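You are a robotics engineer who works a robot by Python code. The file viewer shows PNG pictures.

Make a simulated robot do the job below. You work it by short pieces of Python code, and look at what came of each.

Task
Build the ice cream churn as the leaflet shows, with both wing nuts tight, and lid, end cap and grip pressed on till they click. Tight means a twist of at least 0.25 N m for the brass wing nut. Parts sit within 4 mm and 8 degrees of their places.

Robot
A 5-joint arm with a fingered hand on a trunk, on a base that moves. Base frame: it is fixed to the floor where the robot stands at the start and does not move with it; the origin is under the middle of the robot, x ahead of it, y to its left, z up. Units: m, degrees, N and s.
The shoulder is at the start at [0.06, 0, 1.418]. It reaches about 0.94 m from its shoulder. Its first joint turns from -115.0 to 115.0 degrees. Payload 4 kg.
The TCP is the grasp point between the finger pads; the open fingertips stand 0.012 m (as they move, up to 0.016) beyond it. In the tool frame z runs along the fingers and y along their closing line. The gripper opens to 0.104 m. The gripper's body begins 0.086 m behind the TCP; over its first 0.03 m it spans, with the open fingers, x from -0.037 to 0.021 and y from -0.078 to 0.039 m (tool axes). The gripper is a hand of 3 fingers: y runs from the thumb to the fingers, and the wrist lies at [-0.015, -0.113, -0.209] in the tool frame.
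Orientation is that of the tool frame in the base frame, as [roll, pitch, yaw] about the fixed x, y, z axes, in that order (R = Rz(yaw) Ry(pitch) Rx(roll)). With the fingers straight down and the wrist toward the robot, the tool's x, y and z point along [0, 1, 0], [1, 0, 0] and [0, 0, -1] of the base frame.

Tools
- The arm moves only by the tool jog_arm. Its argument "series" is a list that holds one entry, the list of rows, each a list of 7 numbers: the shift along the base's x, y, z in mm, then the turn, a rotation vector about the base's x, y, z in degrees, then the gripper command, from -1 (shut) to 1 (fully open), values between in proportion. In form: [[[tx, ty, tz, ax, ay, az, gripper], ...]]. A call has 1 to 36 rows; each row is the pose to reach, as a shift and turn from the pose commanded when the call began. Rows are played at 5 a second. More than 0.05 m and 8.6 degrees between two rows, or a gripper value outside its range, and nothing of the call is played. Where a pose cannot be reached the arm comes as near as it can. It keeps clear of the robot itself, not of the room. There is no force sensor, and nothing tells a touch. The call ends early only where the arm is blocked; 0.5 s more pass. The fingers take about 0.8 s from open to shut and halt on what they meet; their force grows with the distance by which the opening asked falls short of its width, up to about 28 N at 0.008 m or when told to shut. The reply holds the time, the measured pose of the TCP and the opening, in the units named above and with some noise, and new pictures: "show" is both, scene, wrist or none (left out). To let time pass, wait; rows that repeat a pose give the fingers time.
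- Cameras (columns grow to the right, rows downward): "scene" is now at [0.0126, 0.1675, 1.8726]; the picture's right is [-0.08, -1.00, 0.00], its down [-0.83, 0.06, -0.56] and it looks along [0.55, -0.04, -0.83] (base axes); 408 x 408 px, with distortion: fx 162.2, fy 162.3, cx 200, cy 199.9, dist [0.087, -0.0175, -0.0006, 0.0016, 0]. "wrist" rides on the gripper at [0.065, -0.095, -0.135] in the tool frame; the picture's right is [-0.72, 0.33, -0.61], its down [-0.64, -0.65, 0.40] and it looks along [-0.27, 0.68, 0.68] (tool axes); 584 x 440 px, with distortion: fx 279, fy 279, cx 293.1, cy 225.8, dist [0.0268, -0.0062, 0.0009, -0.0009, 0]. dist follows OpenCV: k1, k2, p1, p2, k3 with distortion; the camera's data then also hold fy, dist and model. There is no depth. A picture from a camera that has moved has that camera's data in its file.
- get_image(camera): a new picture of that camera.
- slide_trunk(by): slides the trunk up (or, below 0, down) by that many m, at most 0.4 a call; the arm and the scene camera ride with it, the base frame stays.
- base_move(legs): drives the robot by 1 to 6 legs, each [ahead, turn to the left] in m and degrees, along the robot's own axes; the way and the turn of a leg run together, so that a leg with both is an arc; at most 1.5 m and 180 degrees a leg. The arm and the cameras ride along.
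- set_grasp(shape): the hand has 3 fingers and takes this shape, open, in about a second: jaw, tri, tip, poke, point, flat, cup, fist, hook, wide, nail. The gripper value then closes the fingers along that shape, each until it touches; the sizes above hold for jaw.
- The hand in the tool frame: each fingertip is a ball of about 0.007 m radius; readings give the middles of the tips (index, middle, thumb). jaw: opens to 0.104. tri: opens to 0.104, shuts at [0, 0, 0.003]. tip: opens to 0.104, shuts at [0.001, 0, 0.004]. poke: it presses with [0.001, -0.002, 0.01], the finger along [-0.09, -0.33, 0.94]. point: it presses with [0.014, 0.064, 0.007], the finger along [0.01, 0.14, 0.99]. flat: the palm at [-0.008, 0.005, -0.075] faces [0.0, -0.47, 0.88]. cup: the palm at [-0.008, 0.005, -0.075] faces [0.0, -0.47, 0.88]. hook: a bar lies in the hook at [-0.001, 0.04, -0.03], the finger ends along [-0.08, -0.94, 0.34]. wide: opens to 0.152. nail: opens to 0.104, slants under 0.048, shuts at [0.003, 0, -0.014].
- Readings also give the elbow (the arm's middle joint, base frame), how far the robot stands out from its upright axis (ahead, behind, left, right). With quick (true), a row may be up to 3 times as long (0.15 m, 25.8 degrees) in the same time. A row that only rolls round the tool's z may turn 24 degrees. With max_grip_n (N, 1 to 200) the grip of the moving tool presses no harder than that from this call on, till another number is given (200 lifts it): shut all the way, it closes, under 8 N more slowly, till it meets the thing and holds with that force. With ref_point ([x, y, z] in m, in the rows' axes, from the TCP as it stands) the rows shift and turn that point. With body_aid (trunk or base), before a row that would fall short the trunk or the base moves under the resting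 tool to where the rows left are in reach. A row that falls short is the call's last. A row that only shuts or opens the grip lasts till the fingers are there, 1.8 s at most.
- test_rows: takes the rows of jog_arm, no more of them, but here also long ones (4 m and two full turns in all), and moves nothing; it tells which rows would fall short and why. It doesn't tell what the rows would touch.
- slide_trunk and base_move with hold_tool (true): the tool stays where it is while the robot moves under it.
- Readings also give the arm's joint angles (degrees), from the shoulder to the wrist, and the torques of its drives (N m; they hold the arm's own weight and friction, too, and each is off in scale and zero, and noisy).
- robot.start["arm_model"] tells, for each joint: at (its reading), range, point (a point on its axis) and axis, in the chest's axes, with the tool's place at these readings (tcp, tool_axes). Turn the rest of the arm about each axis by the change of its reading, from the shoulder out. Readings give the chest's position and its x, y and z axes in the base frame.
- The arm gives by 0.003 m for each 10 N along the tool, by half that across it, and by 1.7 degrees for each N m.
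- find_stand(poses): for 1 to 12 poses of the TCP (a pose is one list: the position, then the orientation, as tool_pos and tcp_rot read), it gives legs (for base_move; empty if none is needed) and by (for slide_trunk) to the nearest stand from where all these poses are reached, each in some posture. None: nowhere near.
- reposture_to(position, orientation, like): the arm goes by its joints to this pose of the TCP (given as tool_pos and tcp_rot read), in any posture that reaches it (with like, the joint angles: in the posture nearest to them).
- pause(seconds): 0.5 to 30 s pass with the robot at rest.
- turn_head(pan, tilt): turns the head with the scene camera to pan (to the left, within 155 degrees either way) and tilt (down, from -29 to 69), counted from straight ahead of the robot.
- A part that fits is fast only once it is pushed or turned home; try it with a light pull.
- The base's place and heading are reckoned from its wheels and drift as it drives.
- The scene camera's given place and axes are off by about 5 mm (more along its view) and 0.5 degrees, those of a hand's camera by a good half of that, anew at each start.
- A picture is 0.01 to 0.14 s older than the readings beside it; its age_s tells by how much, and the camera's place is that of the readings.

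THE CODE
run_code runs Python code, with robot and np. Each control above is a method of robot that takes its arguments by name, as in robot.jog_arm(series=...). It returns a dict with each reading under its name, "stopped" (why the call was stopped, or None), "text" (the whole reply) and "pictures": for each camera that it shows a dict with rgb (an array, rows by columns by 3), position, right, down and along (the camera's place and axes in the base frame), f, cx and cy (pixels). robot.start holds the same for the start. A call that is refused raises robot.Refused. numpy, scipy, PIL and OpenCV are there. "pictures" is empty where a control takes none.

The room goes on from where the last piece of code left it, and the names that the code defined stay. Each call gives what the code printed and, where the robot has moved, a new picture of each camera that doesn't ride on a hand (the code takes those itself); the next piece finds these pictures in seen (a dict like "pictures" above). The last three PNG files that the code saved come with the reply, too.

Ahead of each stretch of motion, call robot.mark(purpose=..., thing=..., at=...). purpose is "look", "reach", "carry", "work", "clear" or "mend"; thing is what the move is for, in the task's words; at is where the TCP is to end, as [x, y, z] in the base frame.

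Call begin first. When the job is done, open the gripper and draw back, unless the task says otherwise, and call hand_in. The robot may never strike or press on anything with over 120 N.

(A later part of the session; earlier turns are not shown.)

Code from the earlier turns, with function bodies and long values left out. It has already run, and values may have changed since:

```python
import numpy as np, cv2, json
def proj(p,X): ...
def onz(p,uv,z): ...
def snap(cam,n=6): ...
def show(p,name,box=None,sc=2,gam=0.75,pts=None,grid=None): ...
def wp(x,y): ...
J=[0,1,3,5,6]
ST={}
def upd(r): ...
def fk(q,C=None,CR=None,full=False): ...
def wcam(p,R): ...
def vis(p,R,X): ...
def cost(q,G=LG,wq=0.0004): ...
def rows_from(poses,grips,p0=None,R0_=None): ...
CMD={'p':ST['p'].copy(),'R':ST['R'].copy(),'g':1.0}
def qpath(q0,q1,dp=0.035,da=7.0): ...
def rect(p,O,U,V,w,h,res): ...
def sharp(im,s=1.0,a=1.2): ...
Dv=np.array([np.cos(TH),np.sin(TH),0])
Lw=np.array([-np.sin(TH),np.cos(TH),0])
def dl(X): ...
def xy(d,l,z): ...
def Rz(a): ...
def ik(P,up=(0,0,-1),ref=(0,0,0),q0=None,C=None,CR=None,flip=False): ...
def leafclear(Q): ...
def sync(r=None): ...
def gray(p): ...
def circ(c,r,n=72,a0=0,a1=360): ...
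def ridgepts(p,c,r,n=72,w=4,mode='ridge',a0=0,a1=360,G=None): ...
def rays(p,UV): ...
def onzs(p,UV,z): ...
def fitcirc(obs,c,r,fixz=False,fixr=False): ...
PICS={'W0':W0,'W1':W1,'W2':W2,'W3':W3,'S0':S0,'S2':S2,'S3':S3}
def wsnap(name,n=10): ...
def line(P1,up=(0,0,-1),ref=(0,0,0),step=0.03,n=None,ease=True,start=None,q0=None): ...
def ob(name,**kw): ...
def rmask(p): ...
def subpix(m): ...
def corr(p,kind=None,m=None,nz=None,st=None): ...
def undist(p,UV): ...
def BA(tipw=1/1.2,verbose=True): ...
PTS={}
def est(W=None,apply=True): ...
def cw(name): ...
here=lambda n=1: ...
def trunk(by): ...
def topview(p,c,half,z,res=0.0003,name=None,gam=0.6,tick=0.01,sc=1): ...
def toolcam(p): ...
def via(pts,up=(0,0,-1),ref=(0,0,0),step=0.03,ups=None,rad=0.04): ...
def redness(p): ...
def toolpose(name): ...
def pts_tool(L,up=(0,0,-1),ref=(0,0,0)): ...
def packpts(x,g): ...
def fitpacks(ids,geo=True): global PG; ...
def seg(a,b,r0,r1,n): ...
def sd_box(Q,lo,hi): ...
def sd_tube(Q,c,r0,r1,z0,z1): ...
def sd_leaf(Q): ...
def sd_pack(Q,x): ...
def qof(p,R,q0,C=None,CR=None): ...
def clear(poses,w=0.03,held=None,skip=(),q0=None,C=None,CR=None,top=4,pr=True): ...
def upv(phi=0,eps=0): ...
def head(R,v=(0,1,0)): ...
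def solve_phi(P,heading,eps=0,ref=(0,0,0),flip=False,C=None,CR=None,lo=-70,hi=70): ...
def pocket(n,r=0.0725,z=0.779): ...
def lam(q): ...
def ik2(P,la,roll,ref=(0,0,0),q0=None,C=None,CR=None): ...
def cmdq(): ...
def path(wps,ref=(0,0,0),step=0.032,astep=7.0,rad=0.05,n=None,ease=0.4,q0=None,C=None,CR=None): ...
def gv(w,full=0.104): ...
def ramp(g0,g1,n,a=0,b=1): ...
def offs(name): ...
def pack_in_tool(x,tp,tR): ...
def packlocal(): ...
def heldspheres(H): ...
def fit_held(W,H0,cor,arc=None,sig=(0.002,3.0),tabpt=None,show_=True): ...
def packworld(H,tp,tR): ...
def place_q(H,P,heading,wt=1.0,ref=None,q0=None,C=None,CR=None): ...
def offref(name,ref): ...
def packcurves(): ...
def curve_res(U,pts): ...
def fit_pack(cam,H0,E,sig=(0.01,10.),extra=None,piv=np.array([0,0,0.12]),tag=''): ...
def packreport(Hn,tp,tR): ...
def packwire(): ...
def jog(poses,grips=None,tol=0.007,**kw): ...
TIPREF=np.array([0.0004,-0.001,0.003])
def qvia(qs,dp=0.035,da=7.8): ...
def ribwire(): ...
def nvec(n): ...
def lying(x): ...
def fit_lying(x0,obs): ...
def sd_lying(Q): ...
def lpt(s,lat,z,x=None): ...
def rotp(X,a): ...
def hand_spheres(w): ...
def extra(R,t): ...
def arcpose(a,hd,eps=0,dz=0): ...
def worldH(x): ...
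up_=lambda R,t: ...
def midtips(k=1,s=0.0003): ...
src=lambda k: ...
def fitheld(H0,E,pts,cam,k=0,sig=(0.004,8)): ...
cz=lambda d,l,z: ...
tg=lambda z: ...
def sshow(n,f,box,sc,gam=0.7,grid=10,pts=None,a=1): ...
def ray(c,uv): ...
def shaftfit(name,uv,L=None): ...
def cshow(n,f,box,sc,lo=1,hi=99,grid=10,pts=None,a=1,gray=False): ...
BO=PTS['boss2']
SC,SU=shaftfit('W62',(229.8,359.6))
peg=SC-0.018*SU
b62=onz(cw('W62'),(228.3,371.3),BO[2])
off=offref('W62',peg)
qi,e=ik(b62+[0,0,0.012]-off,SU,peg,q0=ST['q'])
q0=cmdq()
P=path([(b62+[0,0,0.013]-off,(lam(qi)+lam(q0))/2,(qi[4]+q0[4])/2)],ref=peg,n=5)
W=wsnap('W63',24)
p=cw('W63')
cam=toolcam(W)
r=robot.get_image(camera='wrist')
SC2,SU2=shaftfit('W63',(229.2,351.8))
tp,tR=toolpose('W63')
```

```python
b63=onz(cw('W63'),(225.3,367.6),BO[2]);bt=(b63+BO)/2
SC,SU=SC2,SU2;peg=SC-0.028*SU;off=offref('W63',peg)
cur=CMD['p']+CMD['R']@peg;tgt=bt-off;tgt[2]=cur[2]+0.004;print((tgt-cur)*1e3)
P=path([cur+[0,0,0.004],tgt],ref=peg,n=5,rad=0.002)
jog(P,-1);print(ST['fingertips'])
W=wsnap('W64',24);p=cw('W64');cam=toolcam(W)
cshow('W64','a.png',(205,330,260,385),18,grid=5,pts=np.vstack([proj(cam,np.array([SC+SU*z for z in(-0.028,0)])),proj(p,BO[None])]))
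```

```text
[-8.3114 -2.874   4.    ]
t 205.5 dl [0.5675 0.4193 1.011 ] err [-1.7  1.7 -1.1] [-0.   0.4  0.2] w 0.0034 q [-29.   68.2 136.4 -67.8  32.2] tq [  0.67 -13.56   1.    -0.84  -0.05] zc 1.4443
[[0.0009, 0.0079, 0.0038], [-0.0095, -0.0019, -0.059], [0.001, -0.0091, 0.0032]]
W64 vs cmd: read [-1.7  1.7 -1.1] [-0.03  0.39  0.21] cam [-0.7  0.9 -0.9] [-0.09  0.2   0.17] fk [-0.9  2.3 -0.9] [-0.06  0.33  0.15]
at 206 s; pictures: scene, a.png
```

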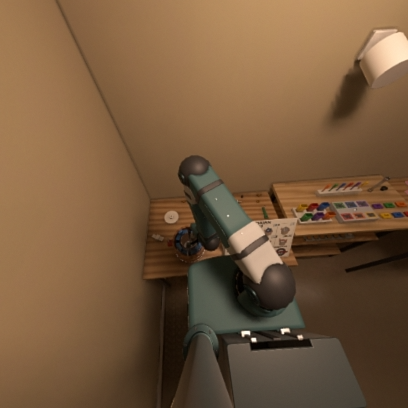

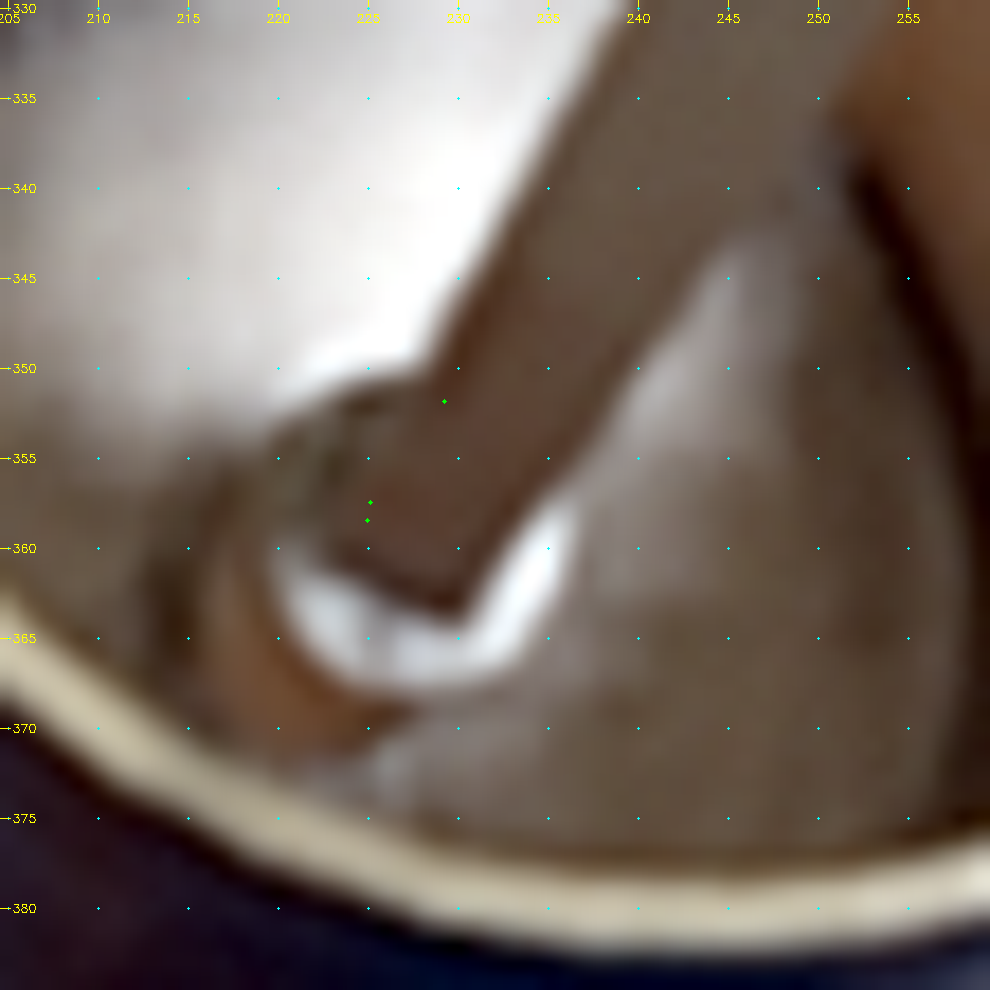

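```python
SC,SU=shaftfit('W64',(227.9,359.0));peg=SC-0.028*SU;off=offref('W64',peg)*0.7
tp,tR=toolpose('W64');print(dl(tp+tR@peg))
cur=CMD['p']+CMD['R']@peg;tgt=bt-off;tgt[2]=cur[2]+0.002;print((tgt-cur)*1e3)
P=path([cur+[0,0,0.002],tgt],ref=peg,n=5,rad=0.001)
jog(P,-1);print(ST['fingertips'])
W=wsnap('W65',24);p=cw('W65');cam=toolcam(W)
cshow('W65','a.png',(205,330,260,385),18,grid=5,pts=np.vstack([proj(cam,np.array([SC+SU*z for z in(-0.028,0)])),proj(p,BO[None])]))
```

```text
collar [0.565  0.424  0.8344] tilt d,l [ 1. -1.]
[0.5645 0.4245 0.8064]
[10.5382  0.2205  2.    ]
t 206.9 dl [0.5794 0.4214 1.0134] err [ 0.   0.1 -0.7] [0.1 0.2 0. ] w 0.0034 q [-28.5  67.3 135.4 -66.   32.3] tq [  0.66 -14.29   0.72  -0.75  -0.06] zc 1.4443
[[0.0009, 0.0079, 0.0038], [-0.0095, -0.0019, -0.059], [0.001, -0.0091, 0.0032]]
W65 vs cmd: read [ 0.   0.1 -0.7] [0.13 0.22 0.01] cam [ 2.4 -0.  -0.1] [0.06 0.06 0.03] fk [-0.4  0.9 -1.1] [ 0.13  0.28 -0.05]
at 207 s; pictures: scene, a.png
```

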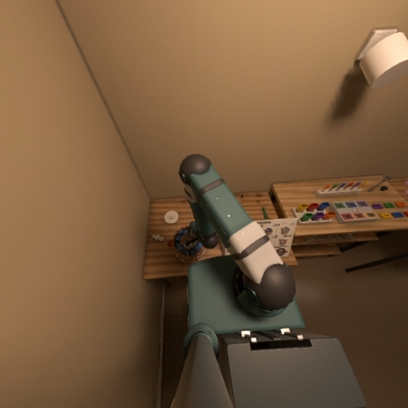

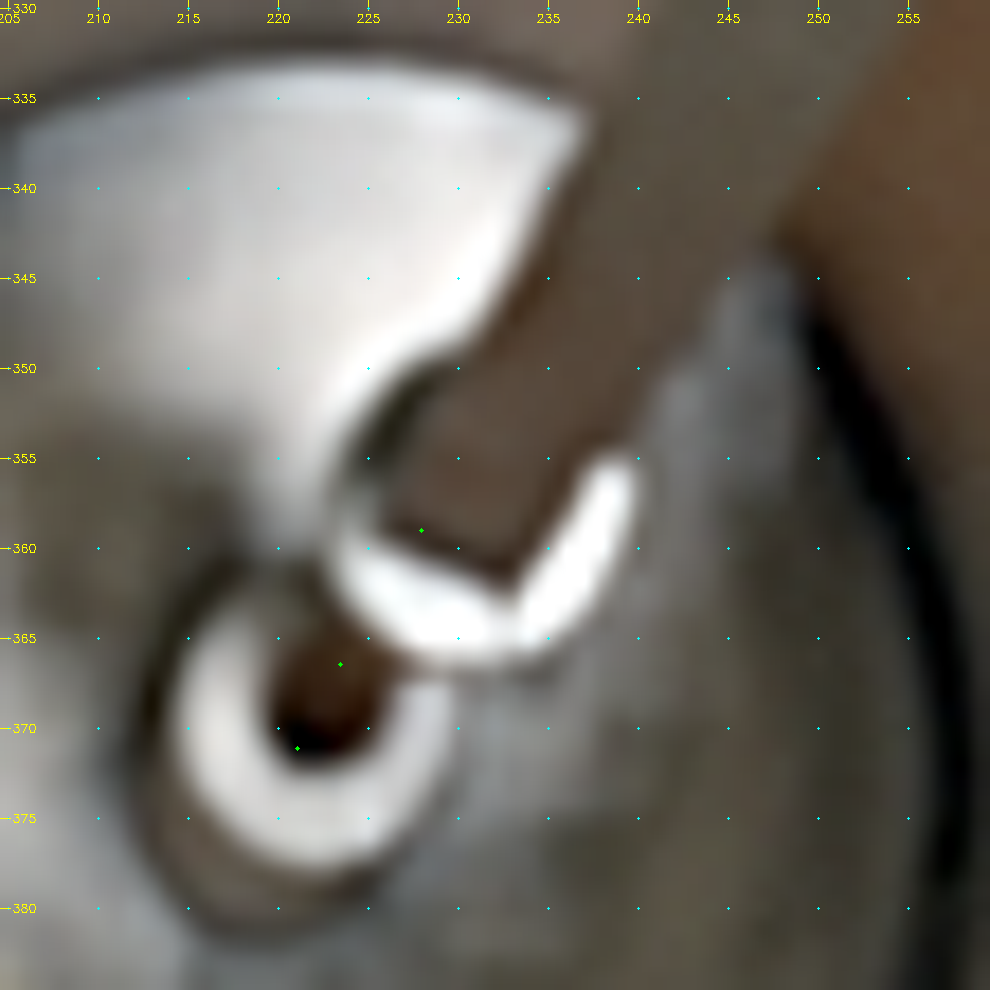

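```python
ims=[PICS['W65']['rgb']]
for i in range(3):
    r=upd(robot.pause(seconds=0.6));print(r['clock'],np.array(ST['joint torques'])[J],ST['fingertips'])
    ims.append(snap('wrist',10)['rgb'])
row=np.hstack([sharp(im,1,1)[335:385,208:252] for im in ims]);row=(row-row.min())/(np.percentile(row,99)-row.min())*255
show(np.clip(row,0,255),'a.png',sc=7,gam=0.9)
```

```text
207.5 [  0.43 -13.83   0.95  -0.81  -0.04] [[0.0009, 0.0079, 0.0038], [-0.0095, -0.0019, -0.059], [0.001, -0.0091, 0.0032]]
208.1 [  0.42 -13.91   0.93  -0.79  -0.04] [[0.0009, 0.0079, 0.0038], [-0.0095, -0.0019, -0.059], [-0.0004, -0.0087, 0.0036]]
208.7 [  0.4  -13.84   0.9   -0.8   -0.04] [[0.002, 0.0083, 0.0039], [-0.0095, -0.0019, -0.059], [0.0006, -0.0078, 0.0029]]
at 209 s; pictures: scene, a.png
```

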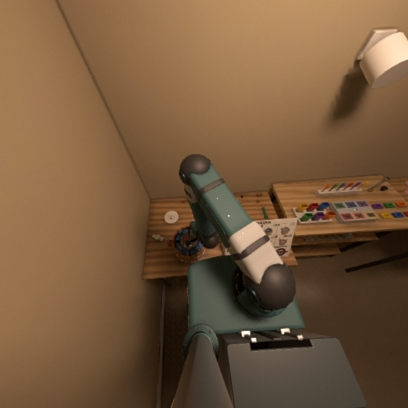

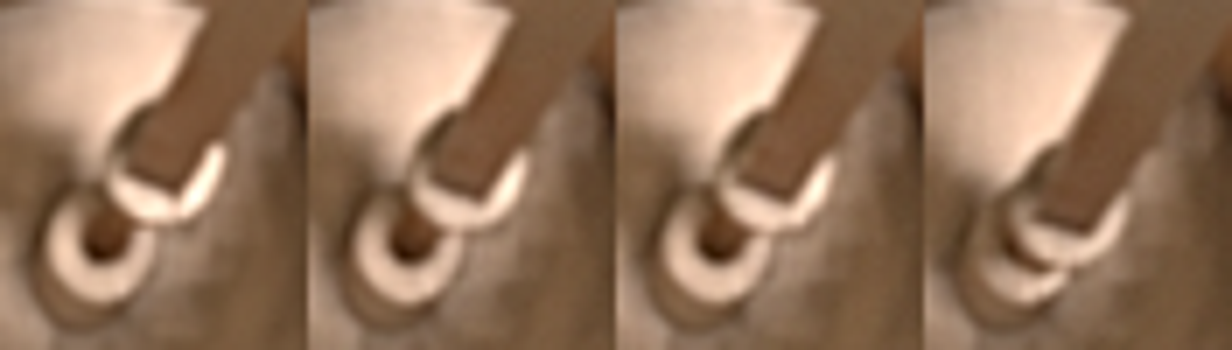

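```python
W=wsnap('W66',24);p=cw('W66');cam=toolcam(W)
cshow('W66','a.png',(205,335,255,385),18,grid=5)
sshow('W66','b.png',(250,250,320,320),12,gam=0.7)
sshow('W65','c.png',(250,250,320,320),12,gam=0.7)
```

```text
W66 vs cmd: read [ 0.  -0.  -0.7] [0.13 0.22 0.01] cam [ 2.3 -0.  -0.1] [0.06 0.04 0.03] fk [-0.4  1.  -1.1] [ 0.13  0.28 -0.05]
at 209 s; pictures: a.png, b.png, c.png
```

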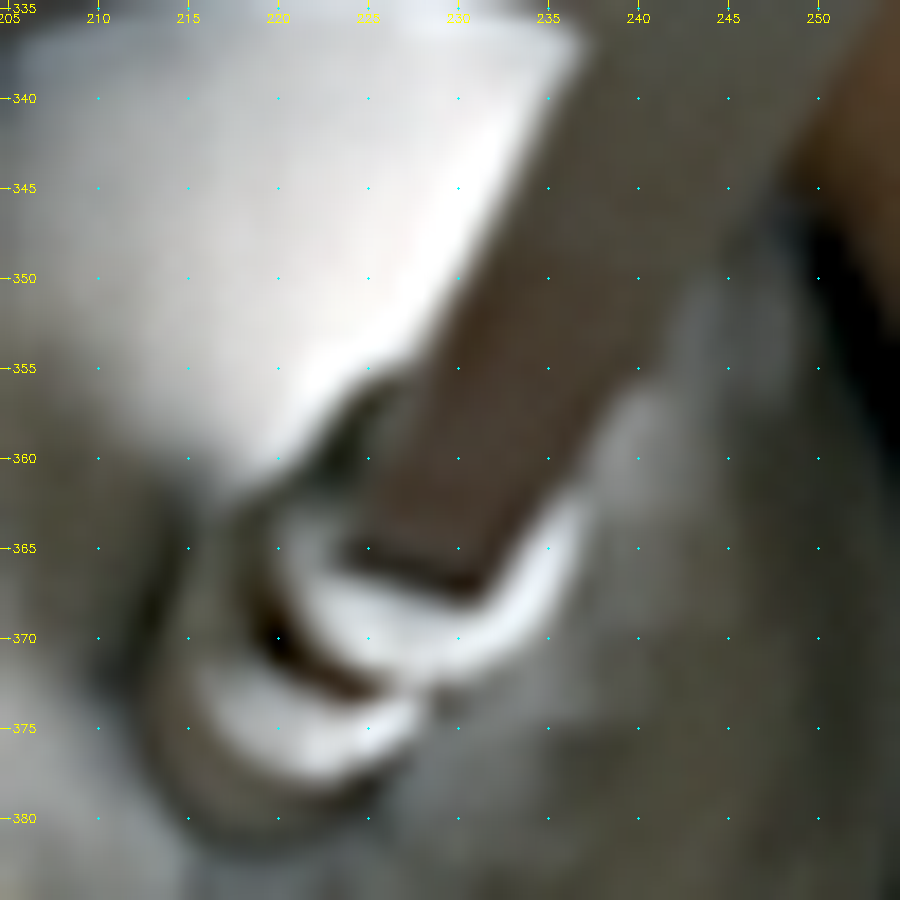

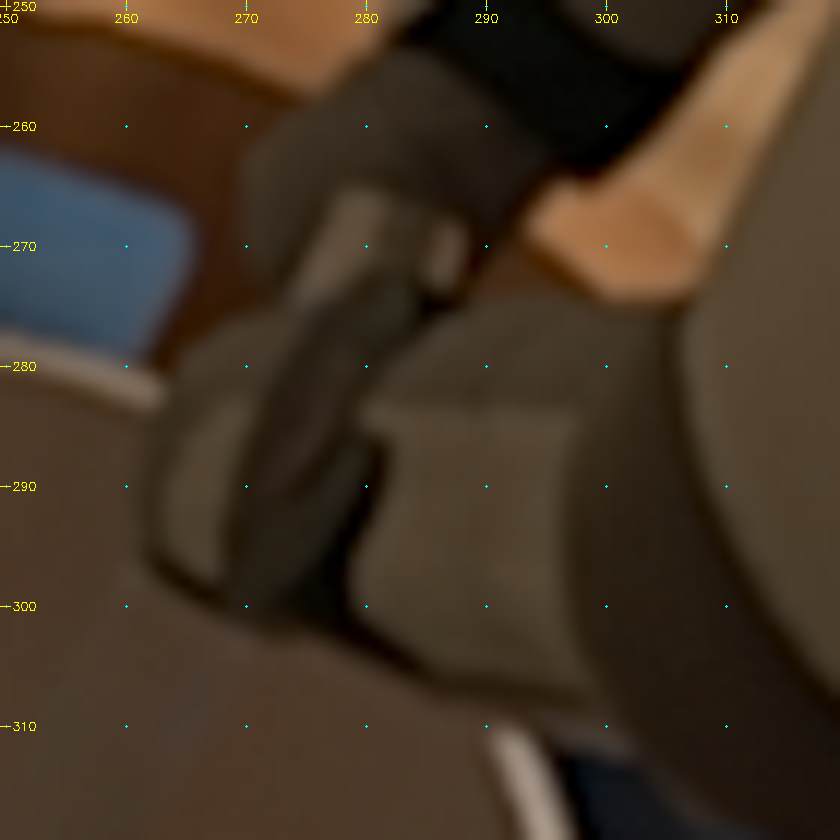

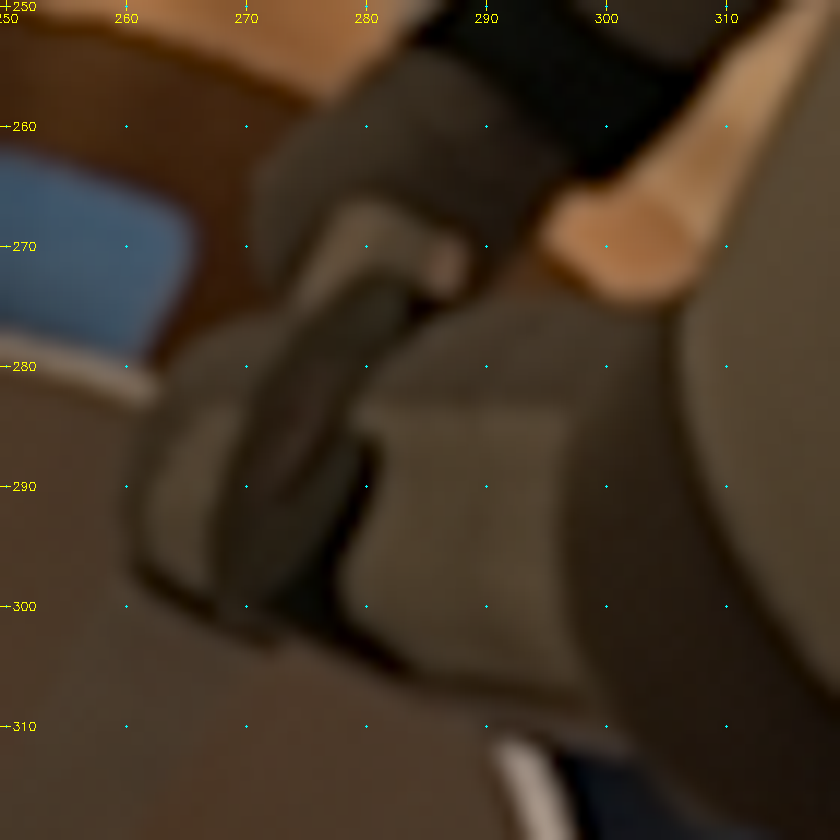

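```python
def pegoff(name,uv,huv=None,L_=0.031):
    c,u=shaftfit(name,uv);tp,tR=toolpose(name);t=tp+tR@(c-L_*u);b=BO if huv is None else onz(cw(name),huv,BO[2])
    print('tip',dl(t),'hole',dl(b),'tip-hole mm',((dl(t)-dl(b))*1e3).round(1));return t-b
print(dl(onz(cw('W65'),(222.1,368.7),BO[2])))
for n,uv,h in(('W62',(229.8,359.6),(228.3,371.3)),('W63',(229.2,351.8),(225.3,367.6)),('W64',(227.9,359.0),None),('W65',(231.2,357.5),(222.1,368.7)),('W66',(228.3,363.5),(222.1,368.7))): e=pegoff(n,uv,h)
```

```text
[0.5775 0.428  0.8016]
collar [0.5716 0.4322 0.8537] tilt d,l [ 1.2 -1.3]
tip [0.5709 0.4328 0.8227] hole [0.5749 0.4275 0.8016] tip-hole mm [-4.   5.3 21.1]
collar [0.5817 0.4312 0.8331] tilt d,l [-1.4 -1.8]
tip [0.5825 0.4322 0.8021] hole [0.5753 0.4267 0.8016] tip-hole mm [7.2 5.5 0.5]
collar [0.565  0.424  0.8344] tilt d,l [ 1. -1.]
tip [0.5644 0.4245 0.8034] hole [0.5749 0.4278 0.8016] tip-hole mm [-10.5  -3.3   1.8]
collar [0.5814 0.425  0.8372] tilt d,l [-0.1 -0.3]
tip [0.5815 0.4252 0.8062] hole [0.5775 0.428  0.8016] tip-hole mm [ 3.9 -2.9  4.6]
collar [0.5748 0.4248 0.8376] tilt d,l [ 2.3 -0.1]
tip [0.5736 0.4248 0.8066] hole [0.5776 0.428  0.8016] tip-hole mm [-4.  -3.2  5. ]
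at 209 s; pictures: none, as the robot has not moved
```

```python
def shift(v,n=1): 
    p0,R0=CMD['p'].copy(),CMD['R'].copy();return path([p0+np.array(v)],n=n)
def shiftref(vs,ref):
    q=cmdq();c=CMD['p']+CMD['R']@ref;out=[]
    for v in vs: q2,e_=ik2(c+np.array(v),lam(q),q[4],ref,q0=q);assert e_<3e-4;out.append(fk(q2))
    return out
SC,SU=shaftfit('W66',(228.3,363.5));peg=SC-0.031*SU
v=-e*[1,1,0]*0.9
P=shiftref([v*0.6-[0,0,0.001],v-[0,0,0.002],v-[0,0,0.004],v-[0,0,0.008]],peg)
jog(P,-1);print(ST['fingertips'])
W=wsnap('W67',24)
cshow('W67','a.png',(205,335,255,385),18,grid=5)
```

```text
collar [0.5748 0.4248 0.8376] tilt d,l [ 2.3 -0.1]
t 209.9 dl [0.5838 0.426  1.0085] err [1.2 1.5 2.4] [ 0.3  0.1 -0.1] w 0.0026 q [-28.8  68.  134.  -65.5  32.5] tq [  0.79 -10.5    1.11   0.16  -0.21] zc 1.4444
[[0.002, 0.0083, 0.0039], [-0.0095, -0.0019, -0.059], [0.0013, -0.008, 0.0022]]
W67 vs cmd: read [1.2 1.5 2.4] [ 0.31  0.08 -0.07] cam [1.7 1.9 1. ] [0.26 0.05 0.01] fk [0.3 2.3 2.5] [ 0.31  0.09 -0.04]
at 210 s; pictures: scene, a.png
```

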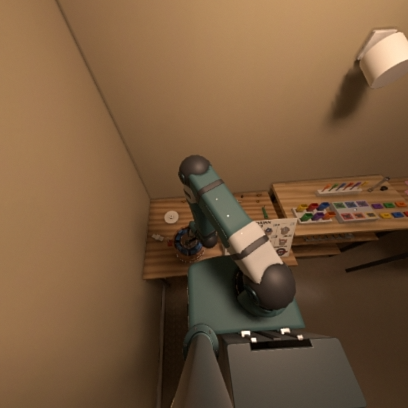

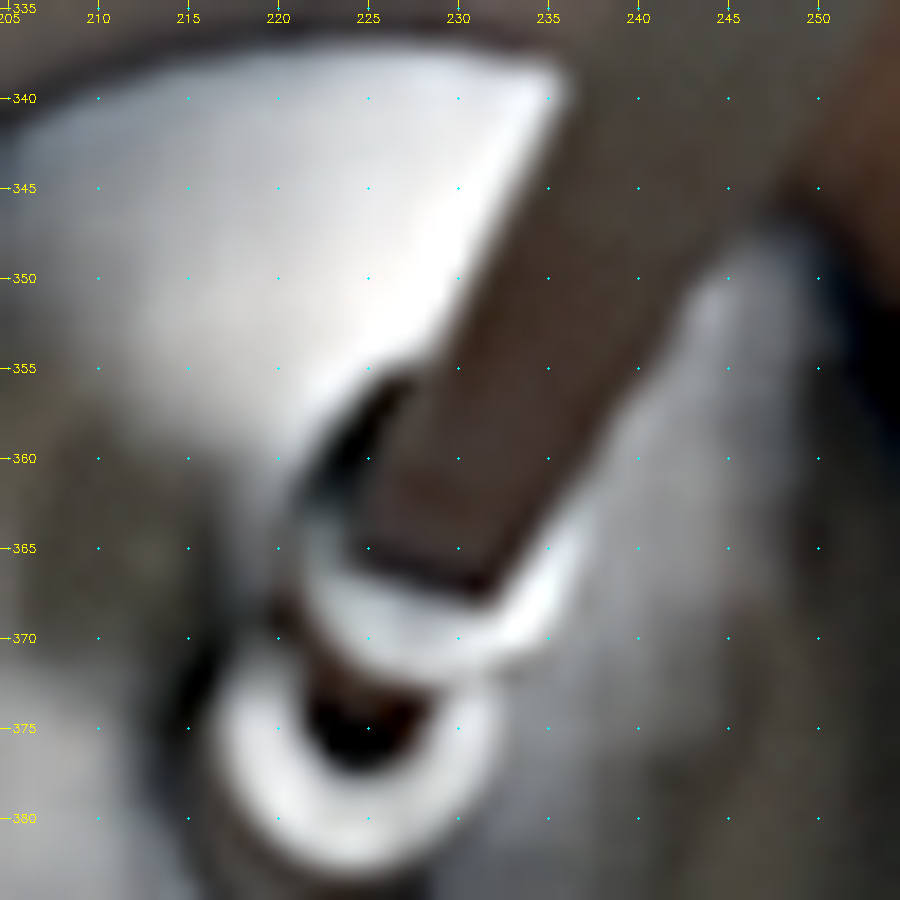

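```python
e=pegoff('W67',(229.0,363.6),(224.6,374.0))
SC,SU=shaftfit('W67',(229.0,363.6));peg=SC-0.031*SU
v=-e*[1,1,0]*0.75
P=shiftref([[0,0,0.004],v*0.6+[0,0,0.0045],v+[0,0,0.0045]],peg)
jog(P,-1);print(ST['fingertips'])
W=wsnap('W68',24)
cshow('W68','a.png',(205,335,255,385),18,grid=5)
```

```text
collar [0.5773 0.4292 0.8311] tilt d,l [ 2.3 -0. ]
tip [0.5761 0.4293 0.8002] hole [0.5746 0.428  0.8016] tip-hole mm [ 1.5  1.2 -1.5]
collar [0.5773 0.4292 0.8311] tilt d,l [ 2.3 -0. ]
t 210.5 dl [0.5805 0.4236 1.0102] err [-1.3  0.7 -0.4] [ 0.2  0.3 -0.1] w 0.0036 q [-28.7  67.7 134.5 -65.5  32.4] tq [  0.88 -13.31   1.12  -0.67  -0.1 ] zc 1.4442
[[0.0006, 0.0083, 0.0046], [-0.0095, -0.0019, -0.059], [0.0001, -0.0087, 0.003]]
W68 vs cmd: read [-1.3  0.7 -0.4] [ 0.24  0.28 -0.05] cam [-0.   0.7  0.1] [0.04 0.13 0.  ] fk [-0.3  1.8 -0.8] [ 0.2   0.28 -0.02]
at 211 s; pictures: scene, a.png
```

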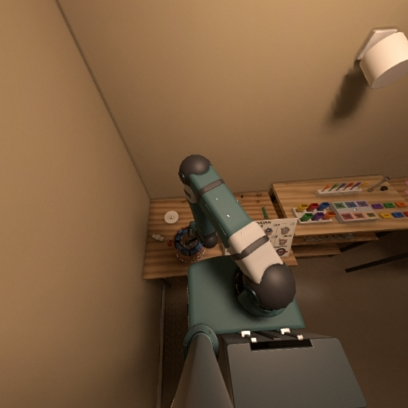

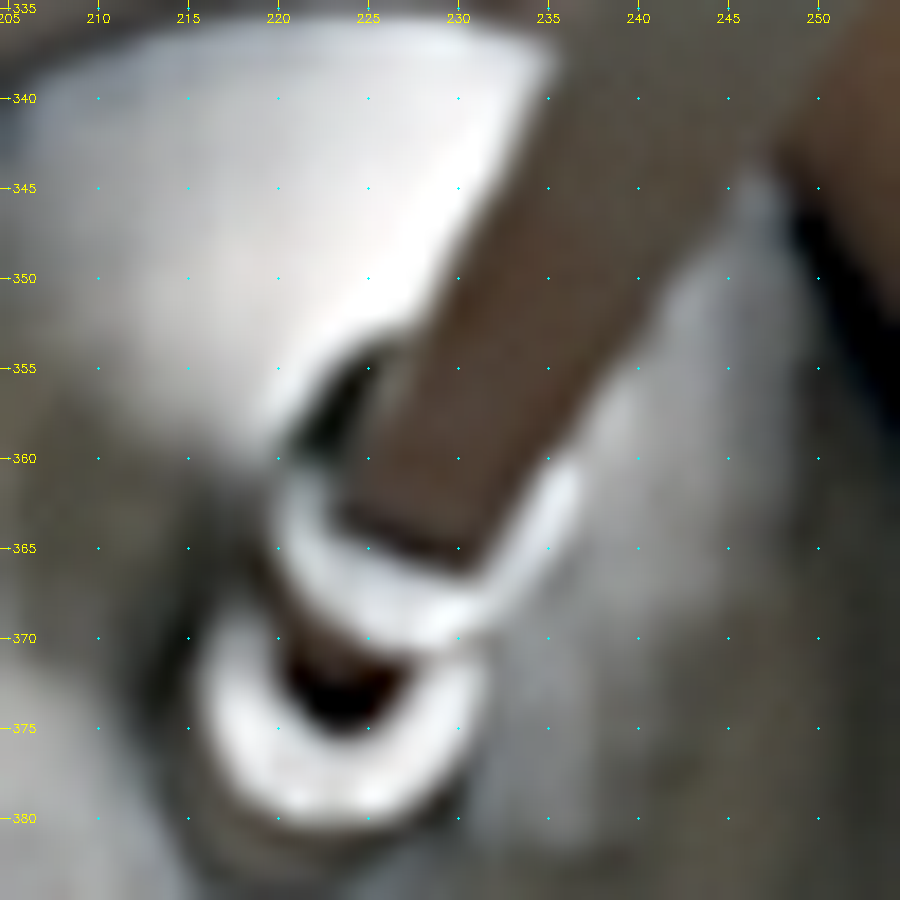

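```python
e=pegoff('W68',(228.3,361.8),(223.6,372.0))
P=shiftref([[0,0,0.002]],peg)
jog(P,-1);print(ST['fingertips'])
W=wsnap('W69',24)
cshow('W69','a.png',(205,335,255,385),18,grid=5)
```

```text
collar [0.5763 0.4275 0.8335] tilt d,l [ 1.7 -0.6]
tip [0.5753 0.4279 0.8025] hole [0.5741 0.4267 0.8016] tip-hole mm [1.2 1.2 0.9]
t 211.3 dl [0.5813 0.4242 1.0106] err [-0.4  1.  -2. ] [ 0.2  0.2 -0.2] w 0.0039 q [-28.6  67.3 134.8 -65.4  32.3] tq [  0.64 -14.26   1.02  -0.8   -0.05] zc 1.4443
[[0.0006, 0.0083, 0.0046], [-0.0095, -0.0019, -0.059], [0.0001, -0.0087, 0.003]]
W69 vs cmd: read [-0.4  1.  -2. ] [ 0.23  0.19 -0.19] cam [ 0.  -0.1 -0.9] [ 0.1   0.2  -0.07] fk [ 0.   1.1 -0.7] [ 0.13  0.28 -0.04]
at 211 s; pictures: scene, a.png
```

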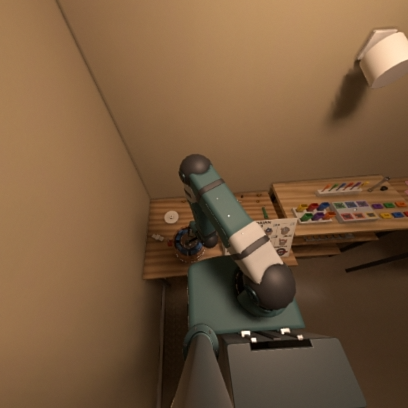

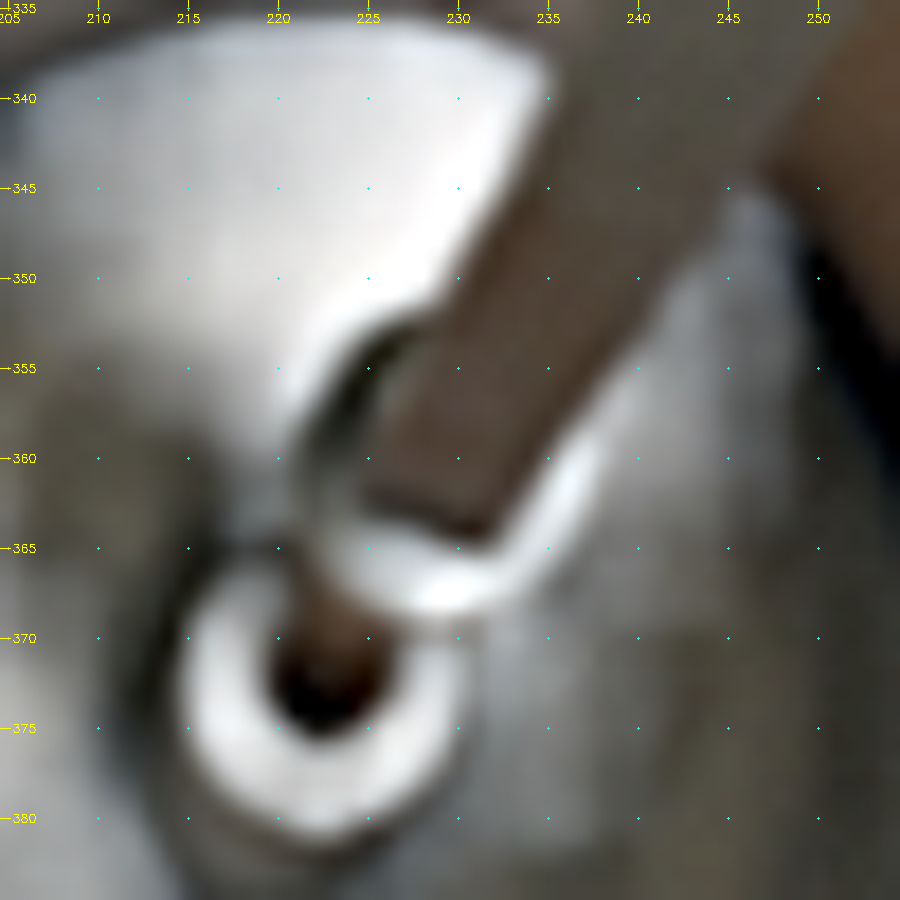

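```python
e=pegoff('W69',(229.4,360.4),(222.8,371.9))
v=-e*[1,1,0]*0.85
P=shiftref([v*0.35,v*0.75,v],peg)
jog(P,-1);print(ST['fingertips'])
W=wsnap('W70',24)
cshow('W70','a.png',(205,335,255,385),18,grid=5)
```

```text
collar [0.578  0.4265 0.8345] tilt d,l [ 1.3 -0.5]
tip [0.5773 0.4268 0.8035] hole [0.5741 0.4269 0.8016] tip-hole mm [ 3.2 -0.1  1.9]
t 212.2 dl [0.5787 0.4242 1.0118] err [-0.3  1.  -0.8] [ 0.3  0.4 -0.2] w 0.0039 q [-28.8  67.4 135.1 -65.8  32.5] tq [  0.19 -13.62   1.02  -0.84  -0.03] zc 1.4443
[[0.0006, 0.0083, 0.0046], [-0.0095, -0.0019, -0.059], [0.0001, -0.0087, 0.003]]
W70 vs cmd: read [-0.3  1.  -0.8] [ 0.26  0.38 -0.22] cam [ 1.5  0.2 -0. ] [ 0.19  0.07 -0.09] fk [ 0.1  1.2 -0.5] [ 0.26  0.31 -0.19]
at 212 s; pictures: scene, a.png
```

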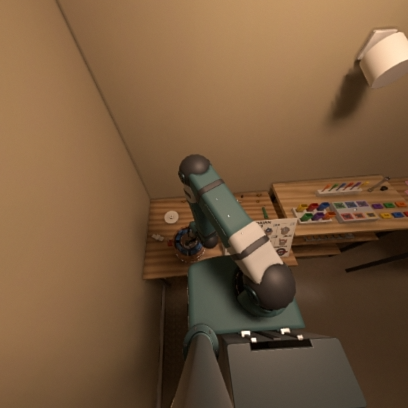

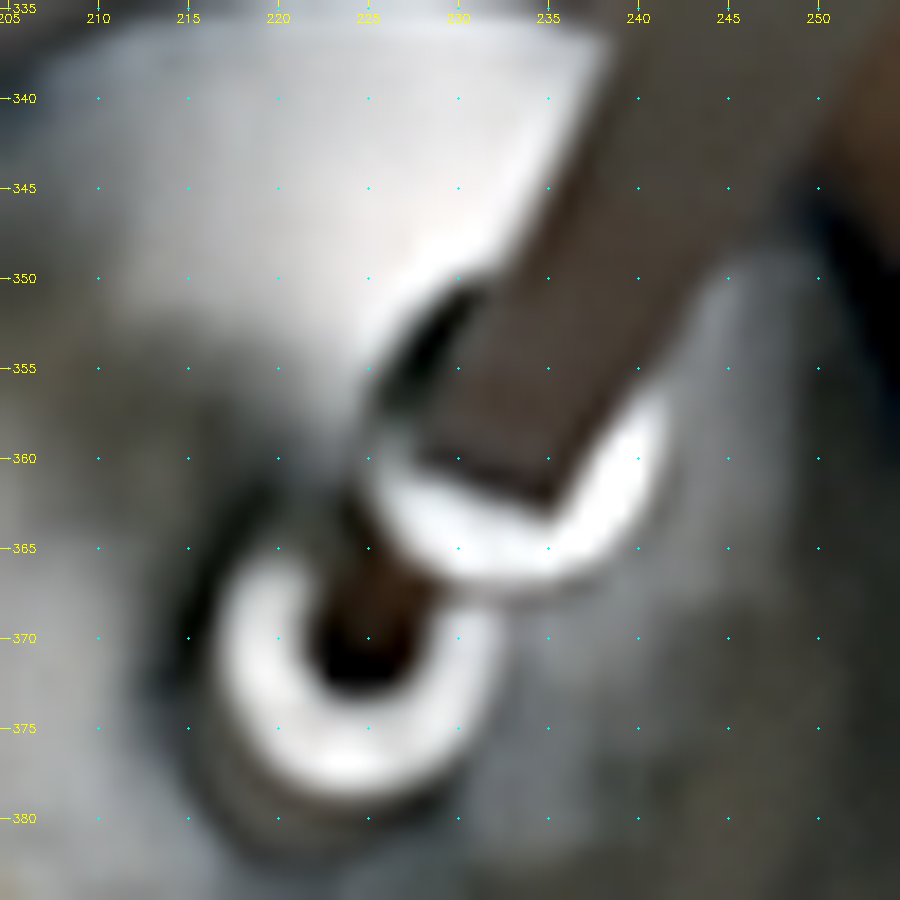

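```python
e=pegoff('W70',(233.0,358.0),(224.6,369.8))
v=-e*[1,1,0]*0.95-0.0006*Dv
P=shiftref([v,v-[0,0,0.0065]],peg)
jog(P,-1);print(ST['fingertips'])
W=wsnap('W71',24)
cshow('W71','a.png',(205,335,255,385),18,grid=5)
```

```text
collar [0.5807 0.4255 0.8353] tilt d,l [-0.1  0.1]
tip [0.5807 0.4254 0.8043] hole [0.576  0.4274 0.8016] tip-hole mm [ 4.7 -2.   2.7]
t 212.9 dl [0.5733 0.4269 1.0072] err [-0.5  1.8  1.1] [ 0.4  0.2 -0.2] w 0.0039 q [-29.5  68.4 135.  -66.9  32.6] tq [  0.95 -11.93   1.12  -0.03  -0.19] zc 1.4445
[[0.0006, 0.0083, 0.0046], [-0.0095, -0.0019, -0.059], [0.0011, -0.009, 0.0023]]
W71 vs cmd: read [-0.5  1.8  1.1] [ 0.42  0.16 -0.23] cam [-0.4  0.5  2.5] [ 0.35  0.05 -0.11] fk [-0.3  1.6  2.8] [ 0.38  0.11 -0.2 ]
at 213 s; pictures: scene, a.png
```

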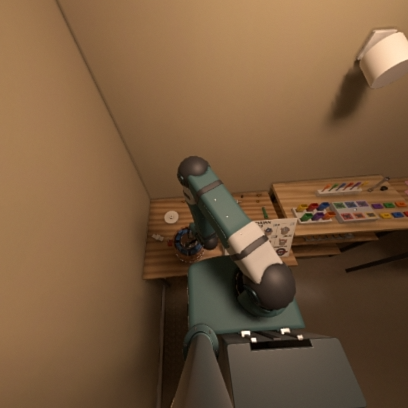

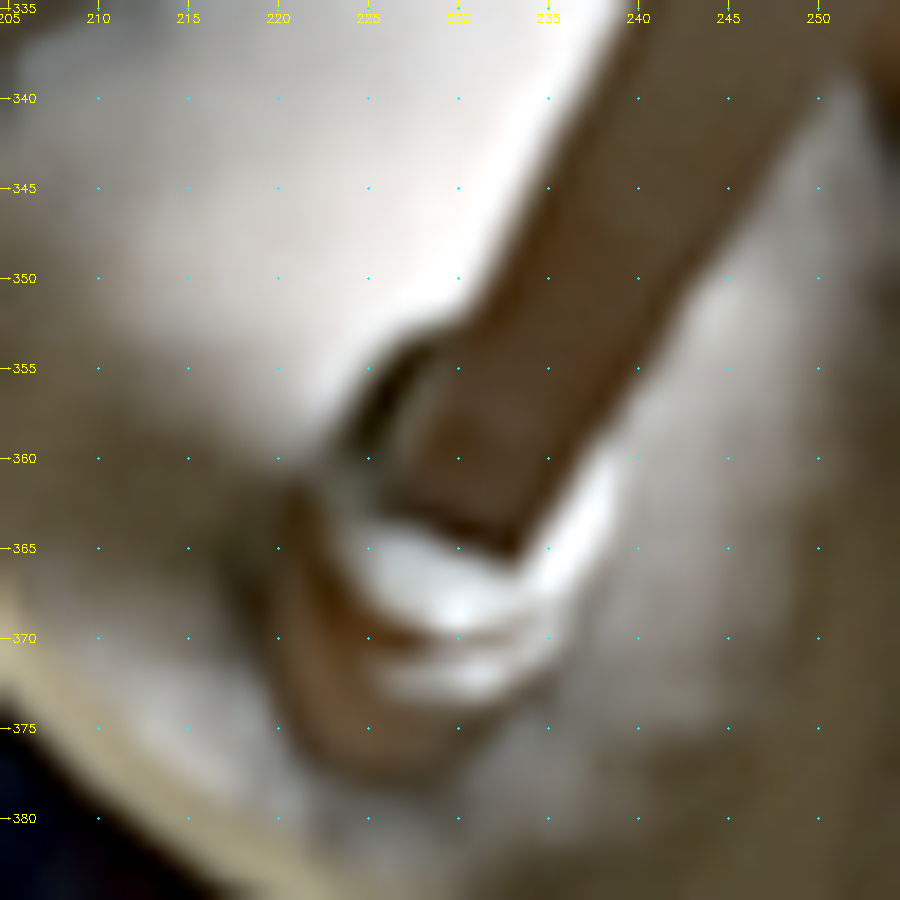

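```python
print(proj(cw('W71'),BO[None]))
e=pegoff('W71',(231.0,361.0),(229.3,365.2))
c,u=shaftfit('W71',(231.0,361.0));tp,tR=toolpose('W71');tip=tp+tR@(c-0.031*u);pin=tp+tR@TIPREF
dirn=-e*[1,1,0];dirn/=np.linalg.norm(dirn);print('dir',np.degrees(np.arctan2(dirn@Lw,dirn@Dv)),'hand from tip',(dl(pin)-dl(tip))*1e3)
```

```text
[229.2077 364.6296]
collar [0.57   0.4281 0.8319] tilt d,l [ 1.1 -0.1]
tip [0.5694 0.4281 0.8009] hole [0.5744 0.4274 0.8016] tip-hole mm [-5.   0.7 -0.7]
collar [0.57   0.4281 0.8319] tilt d,l [ 1.1 -0.1]
dir -8.105498666955574 hand from tip [  3.2839  -1.0203 205.0758]
at 213 s; pictures: none, as the robot has not moved
```

```python
dirn=nvec(-5)
qa=cmdq();ca=CMD['p']+CMD['R']@TIPREF
def leanpose(x,dz=0,lat=0):
    q,e_=ik2(ca+x*dirn+lat*nvec(85)+[0,0,dz],lam(qa)-x/0.036*3,qa[4],TIPREF,q0=qa);return fk(q)
P=[leanpose(x) for x in(0.004,0.011,0.019,0.026,0.030)]
jog(P,-1);print(ST['fingertips'])
W=wsnap('W72',24);b=proj(cw('W72'),BO[None])[0];print(b)
cshow('W72','a.png',(int(b[0])-22,int(b[1])-35,int(b[0])+28,int(b[1])+15),18,grid=5,pts=b)
```

```text
t 214.2 dl [0.6027 0.4241 1.0065] err [-1.   1.7  0.4] [0.1 0.1 0.1] w 0.0037 q [-27.2  66.  131.4 -58.3  32.3] tq [  0.77 -13.46   0.44  -0.41  -0.13] zc 1.4442
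[[0.0006, 0.0083, 0.0046], [-0.0095, -0.0019, -0.059], [0.0011, -0.009, 0.0023]]
W72 vs cmd: read [-1.   1.7  0.4] [0.15 0.08 0.08] cam [0.4 0.7 0.7] [ 0.05 -0.07  0.17] fk [-0.9  2.   0.3] [0.15 0.17 0.1 ]
213.136107767315
Traceback (most recent call last):
  File "code142", line 8, in <module>
    cshow('W72','a.png',(int(b[0])-22,int(b[1])-35,int(b[0])+28,int(b[1])+15),18,grid=5,pts=b)
                             ~^^^
IndexError: invalid index to scalar variable.
at 214 s; pictures: scene
```

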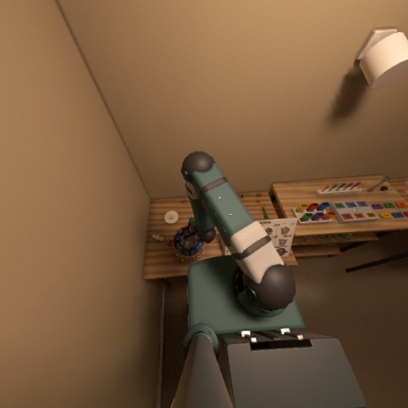

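```python
def bshow(n,f='a.png'):
    b=proj(cw(n),BO);print('boss px',b);cshow(n,f,(int(b[0])-22,int(b[1])-33,int(b[0])+28,int(b[1])+17),18,grid=5,pts=b)
bshow('W72')
```

```text
boss px [213.1361 382.5771]
at 214 s; pictures: a.png
```

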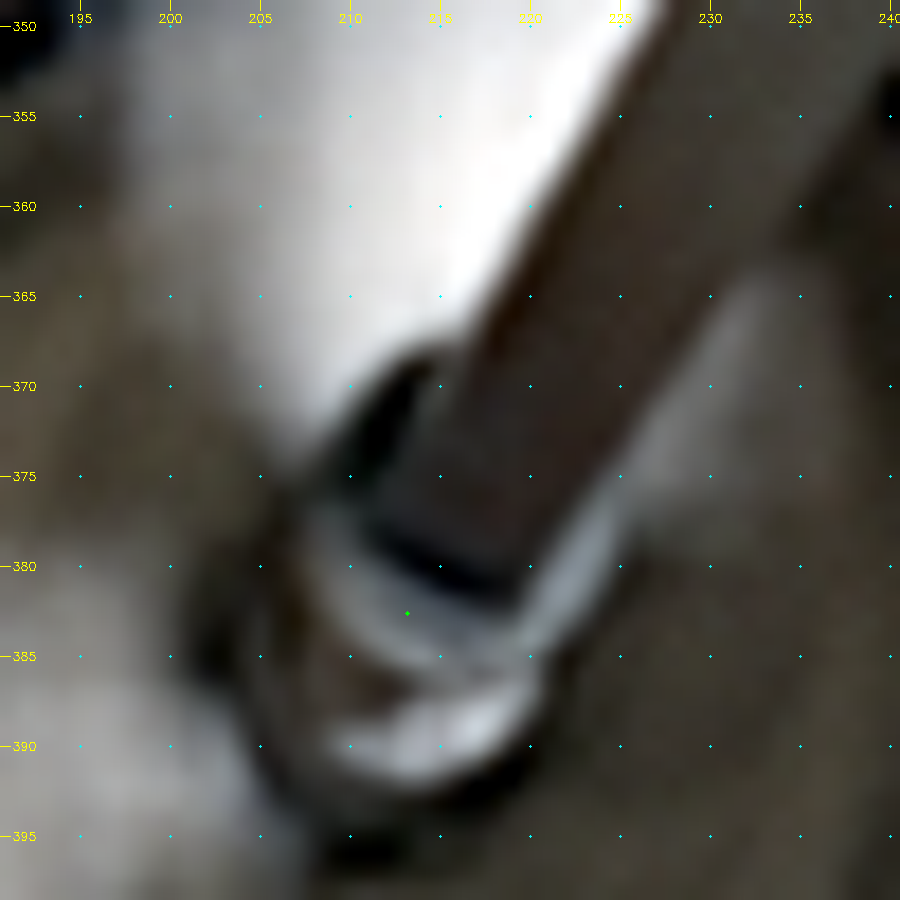

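```python
e=pegoff('W72',(216.8,377.0),(213.3,383.2))
P=[leanpose(x) for x in(0.034,0.037)]
jog(P,-1);print(ST['fingertips'])
W=wsnap('W73',24);bshow('W73')
```

```text
collar [0.5748 0.4276 0.8324] tilt d,l [ 9.6 -0.7]
tip [0.5696 0.428  0.8019] hole [0.5745 0.4273 0.8016] tip-hole mm [-4.8  0.7  0.3]
t 215.1 dl [0.6115 0.4234 1.0052] err [ 0.7  1.2 -0.9] [ 0.3  0.1 -0.1] w 0.004 q [-26.7  65.6 130.3 -56.3  32.5] tq [  0.19 -14.18  -0.3   -0.74  -0.03] zc 1.4442
[[0.0006, 0.0083, 0.0046], [-0.0095, -0.0019, -0.059], [0.0011, -0.009, 0.0023]]
W73 vs cmd: read [ 0.7  1.2 -0.9] [ 0.33  0.15 -0.08] cam [ 1.1  2.2 -1. ] [ 0.22 -0.08  0.05] fk [ 0.2  2.6 -0.3] [ 0.29  0.09 -0.05]
boss px [211.5577 387.9243]
at 215 s; pictures: scene, a.png
```

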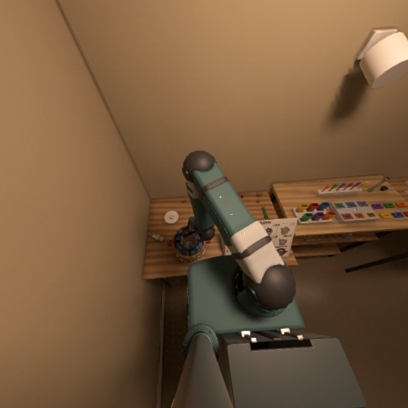

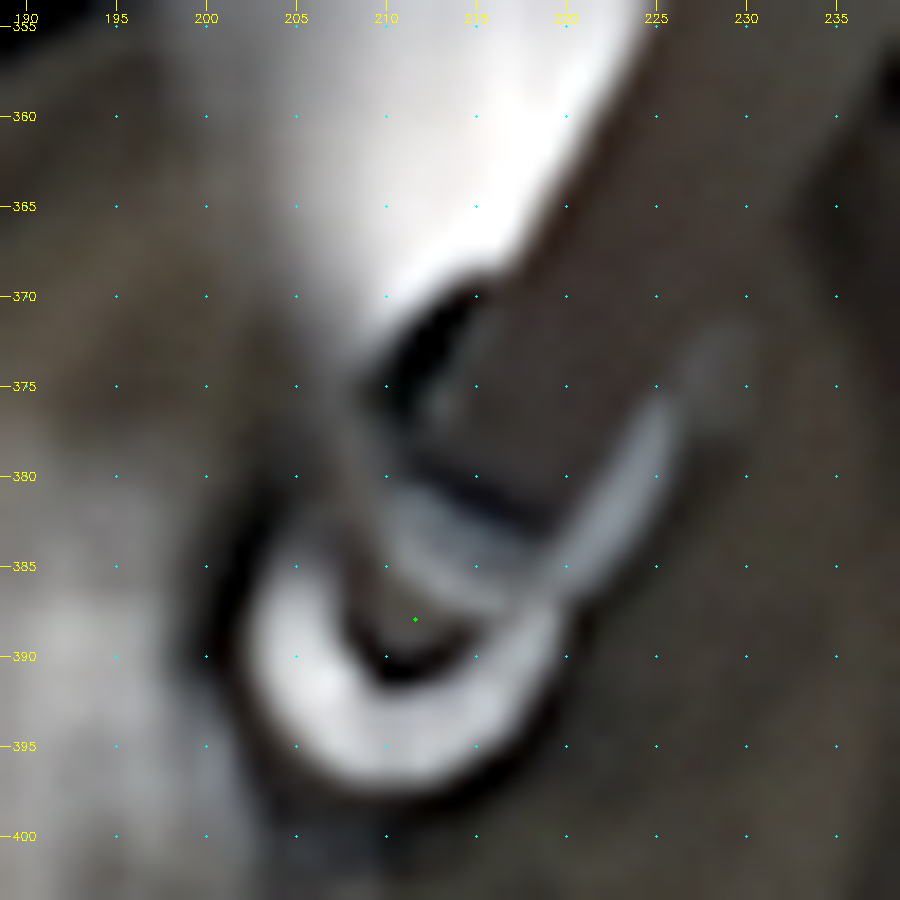

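```python
e=pegoff('W73',(217.2,378.2),(210.8,388.3))
tp,tR=toolpose('W73');pin=tp+tR@TIPREF;hole=onz(cw('W73'),(210.8,388.3),BO[2]);dv=dl(hole)-dl(pin);print(dv)
xe=0.037+dv[0]*np.cos(np.radians(5))-dv[1]*np.sin(np.radians(5));le=dv[1]*np.cos(np.radians(5))+dv[0]*np.sin(np.radians(5));print(xe,le)
P=[leanpose(0.037+(xe+0.001-0.037)*s,dz,le*s) for s,dz in((0.08,-0.001),(0.28,-0.0012),(0.52,-0.0012),(0.76,-0.0012),(0.93,-0.0018),(1,-0.003))]
jog(P,-1);print(ST['fingertips'])
W=wsnap('W74',24);bshow('W74')
```

```text
collar [0.5796 0.4278 0.8312] tilt d,l [10.4 -0.4]
tip [0.5739 0.428  0.8007] hole [0.5743 0.4284 0.8016] tip-hole mm [-0.4 -0.3 -0.9]
[-0.0362  0.0025 -0.2008]
0.0007168450141674232 -0.0007015562924367288
t 216.7 dl [0.5759 0.4254 1.0037] err [0.3 0.9 0.6] [ 0.  -0.   0.1] w 0.004 q [-29.2  69.1 134.2 -66.7  32.2] tq [  0.34 -13.47   0.78  -0.72  -0.02] zc 1.4443
[[0.0006, 0.0083, 0.0046], [-0.0095, -0.0019, -0.059], [0.0011, -0.009, 0.0023]]
W74 vs cmd: read [0.3 0.9 0.6] [ 0.05 -0.02  0.07] cam [2.  0.9 1.4] [-0.07 -0.15  0.13] fk [0.5 1.2 0.9] [0.12 0.01 0.03]
boss px [226.6447 366.7401]
at 217 s; pictures: scene, a.png
```

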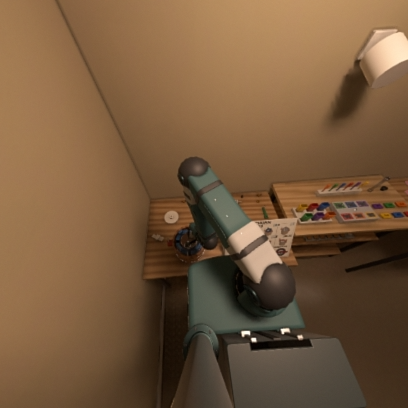

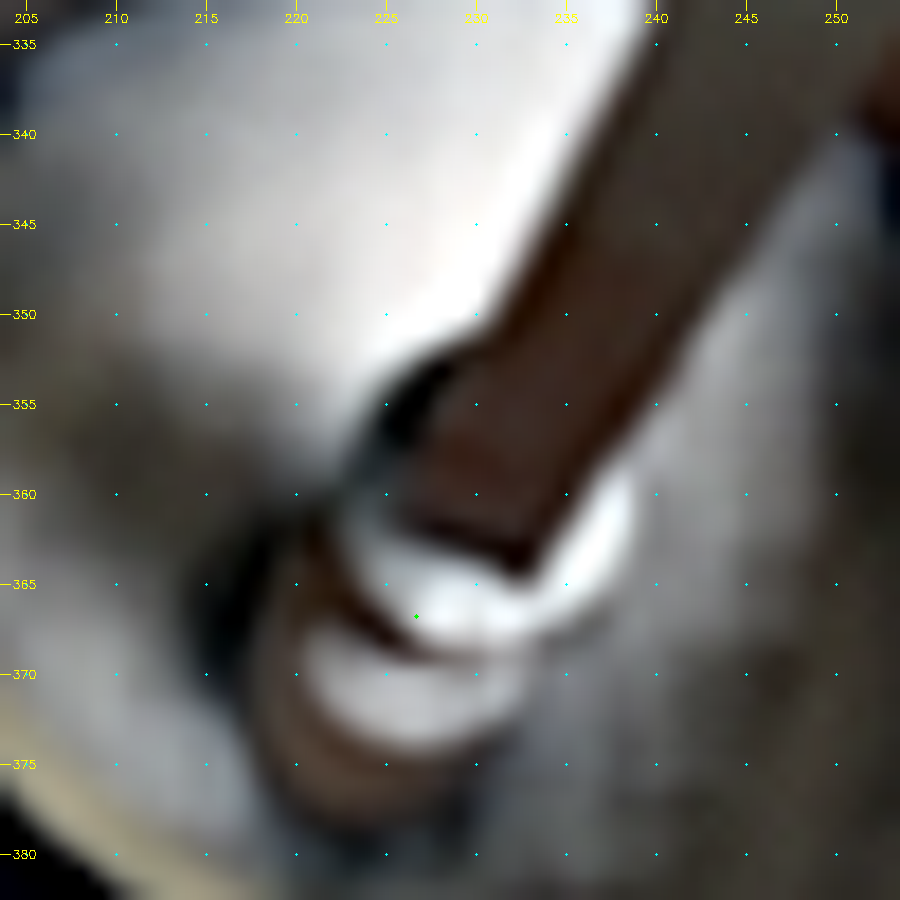

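```python
P=shiftref([[0,0,-0.004],[0,0,-0.009],[0,0,-0.0135]],TIPREF)
jog(P,-1);print(ST['fingertips'])
W=wsnap('W75',24);bshow('W75')
```

```text
t 217.7 dl [0.576  0.4245 0.9893] err [ 0.1  0.1 -0.3] [ 0.2  0.1 -0.1] w 0.004 q [-29.2  71.7 132.2 -67.2  32.2] tq [  0.23 -13.84   0.94  -0.84  -0.03] zc 1.4443
[[0.0006, 0.0083, 0.0046], [-0.0095, -0.0019, -0.059], [0.0011, -0.009, 0.0023]]
W75 vs cmd: read [ 0.1  0.1 -0.3] [ 0.16  0.06 -0.09] cam [ 2.2 -0.1 -0.3] [-0.01 -0.08  0.14] fk [0.2 1.1 0.1] [0.1  0.11 0.03]
boss px [228.1534 362.7661]
at 218 s; pictures: scene, a.png
```

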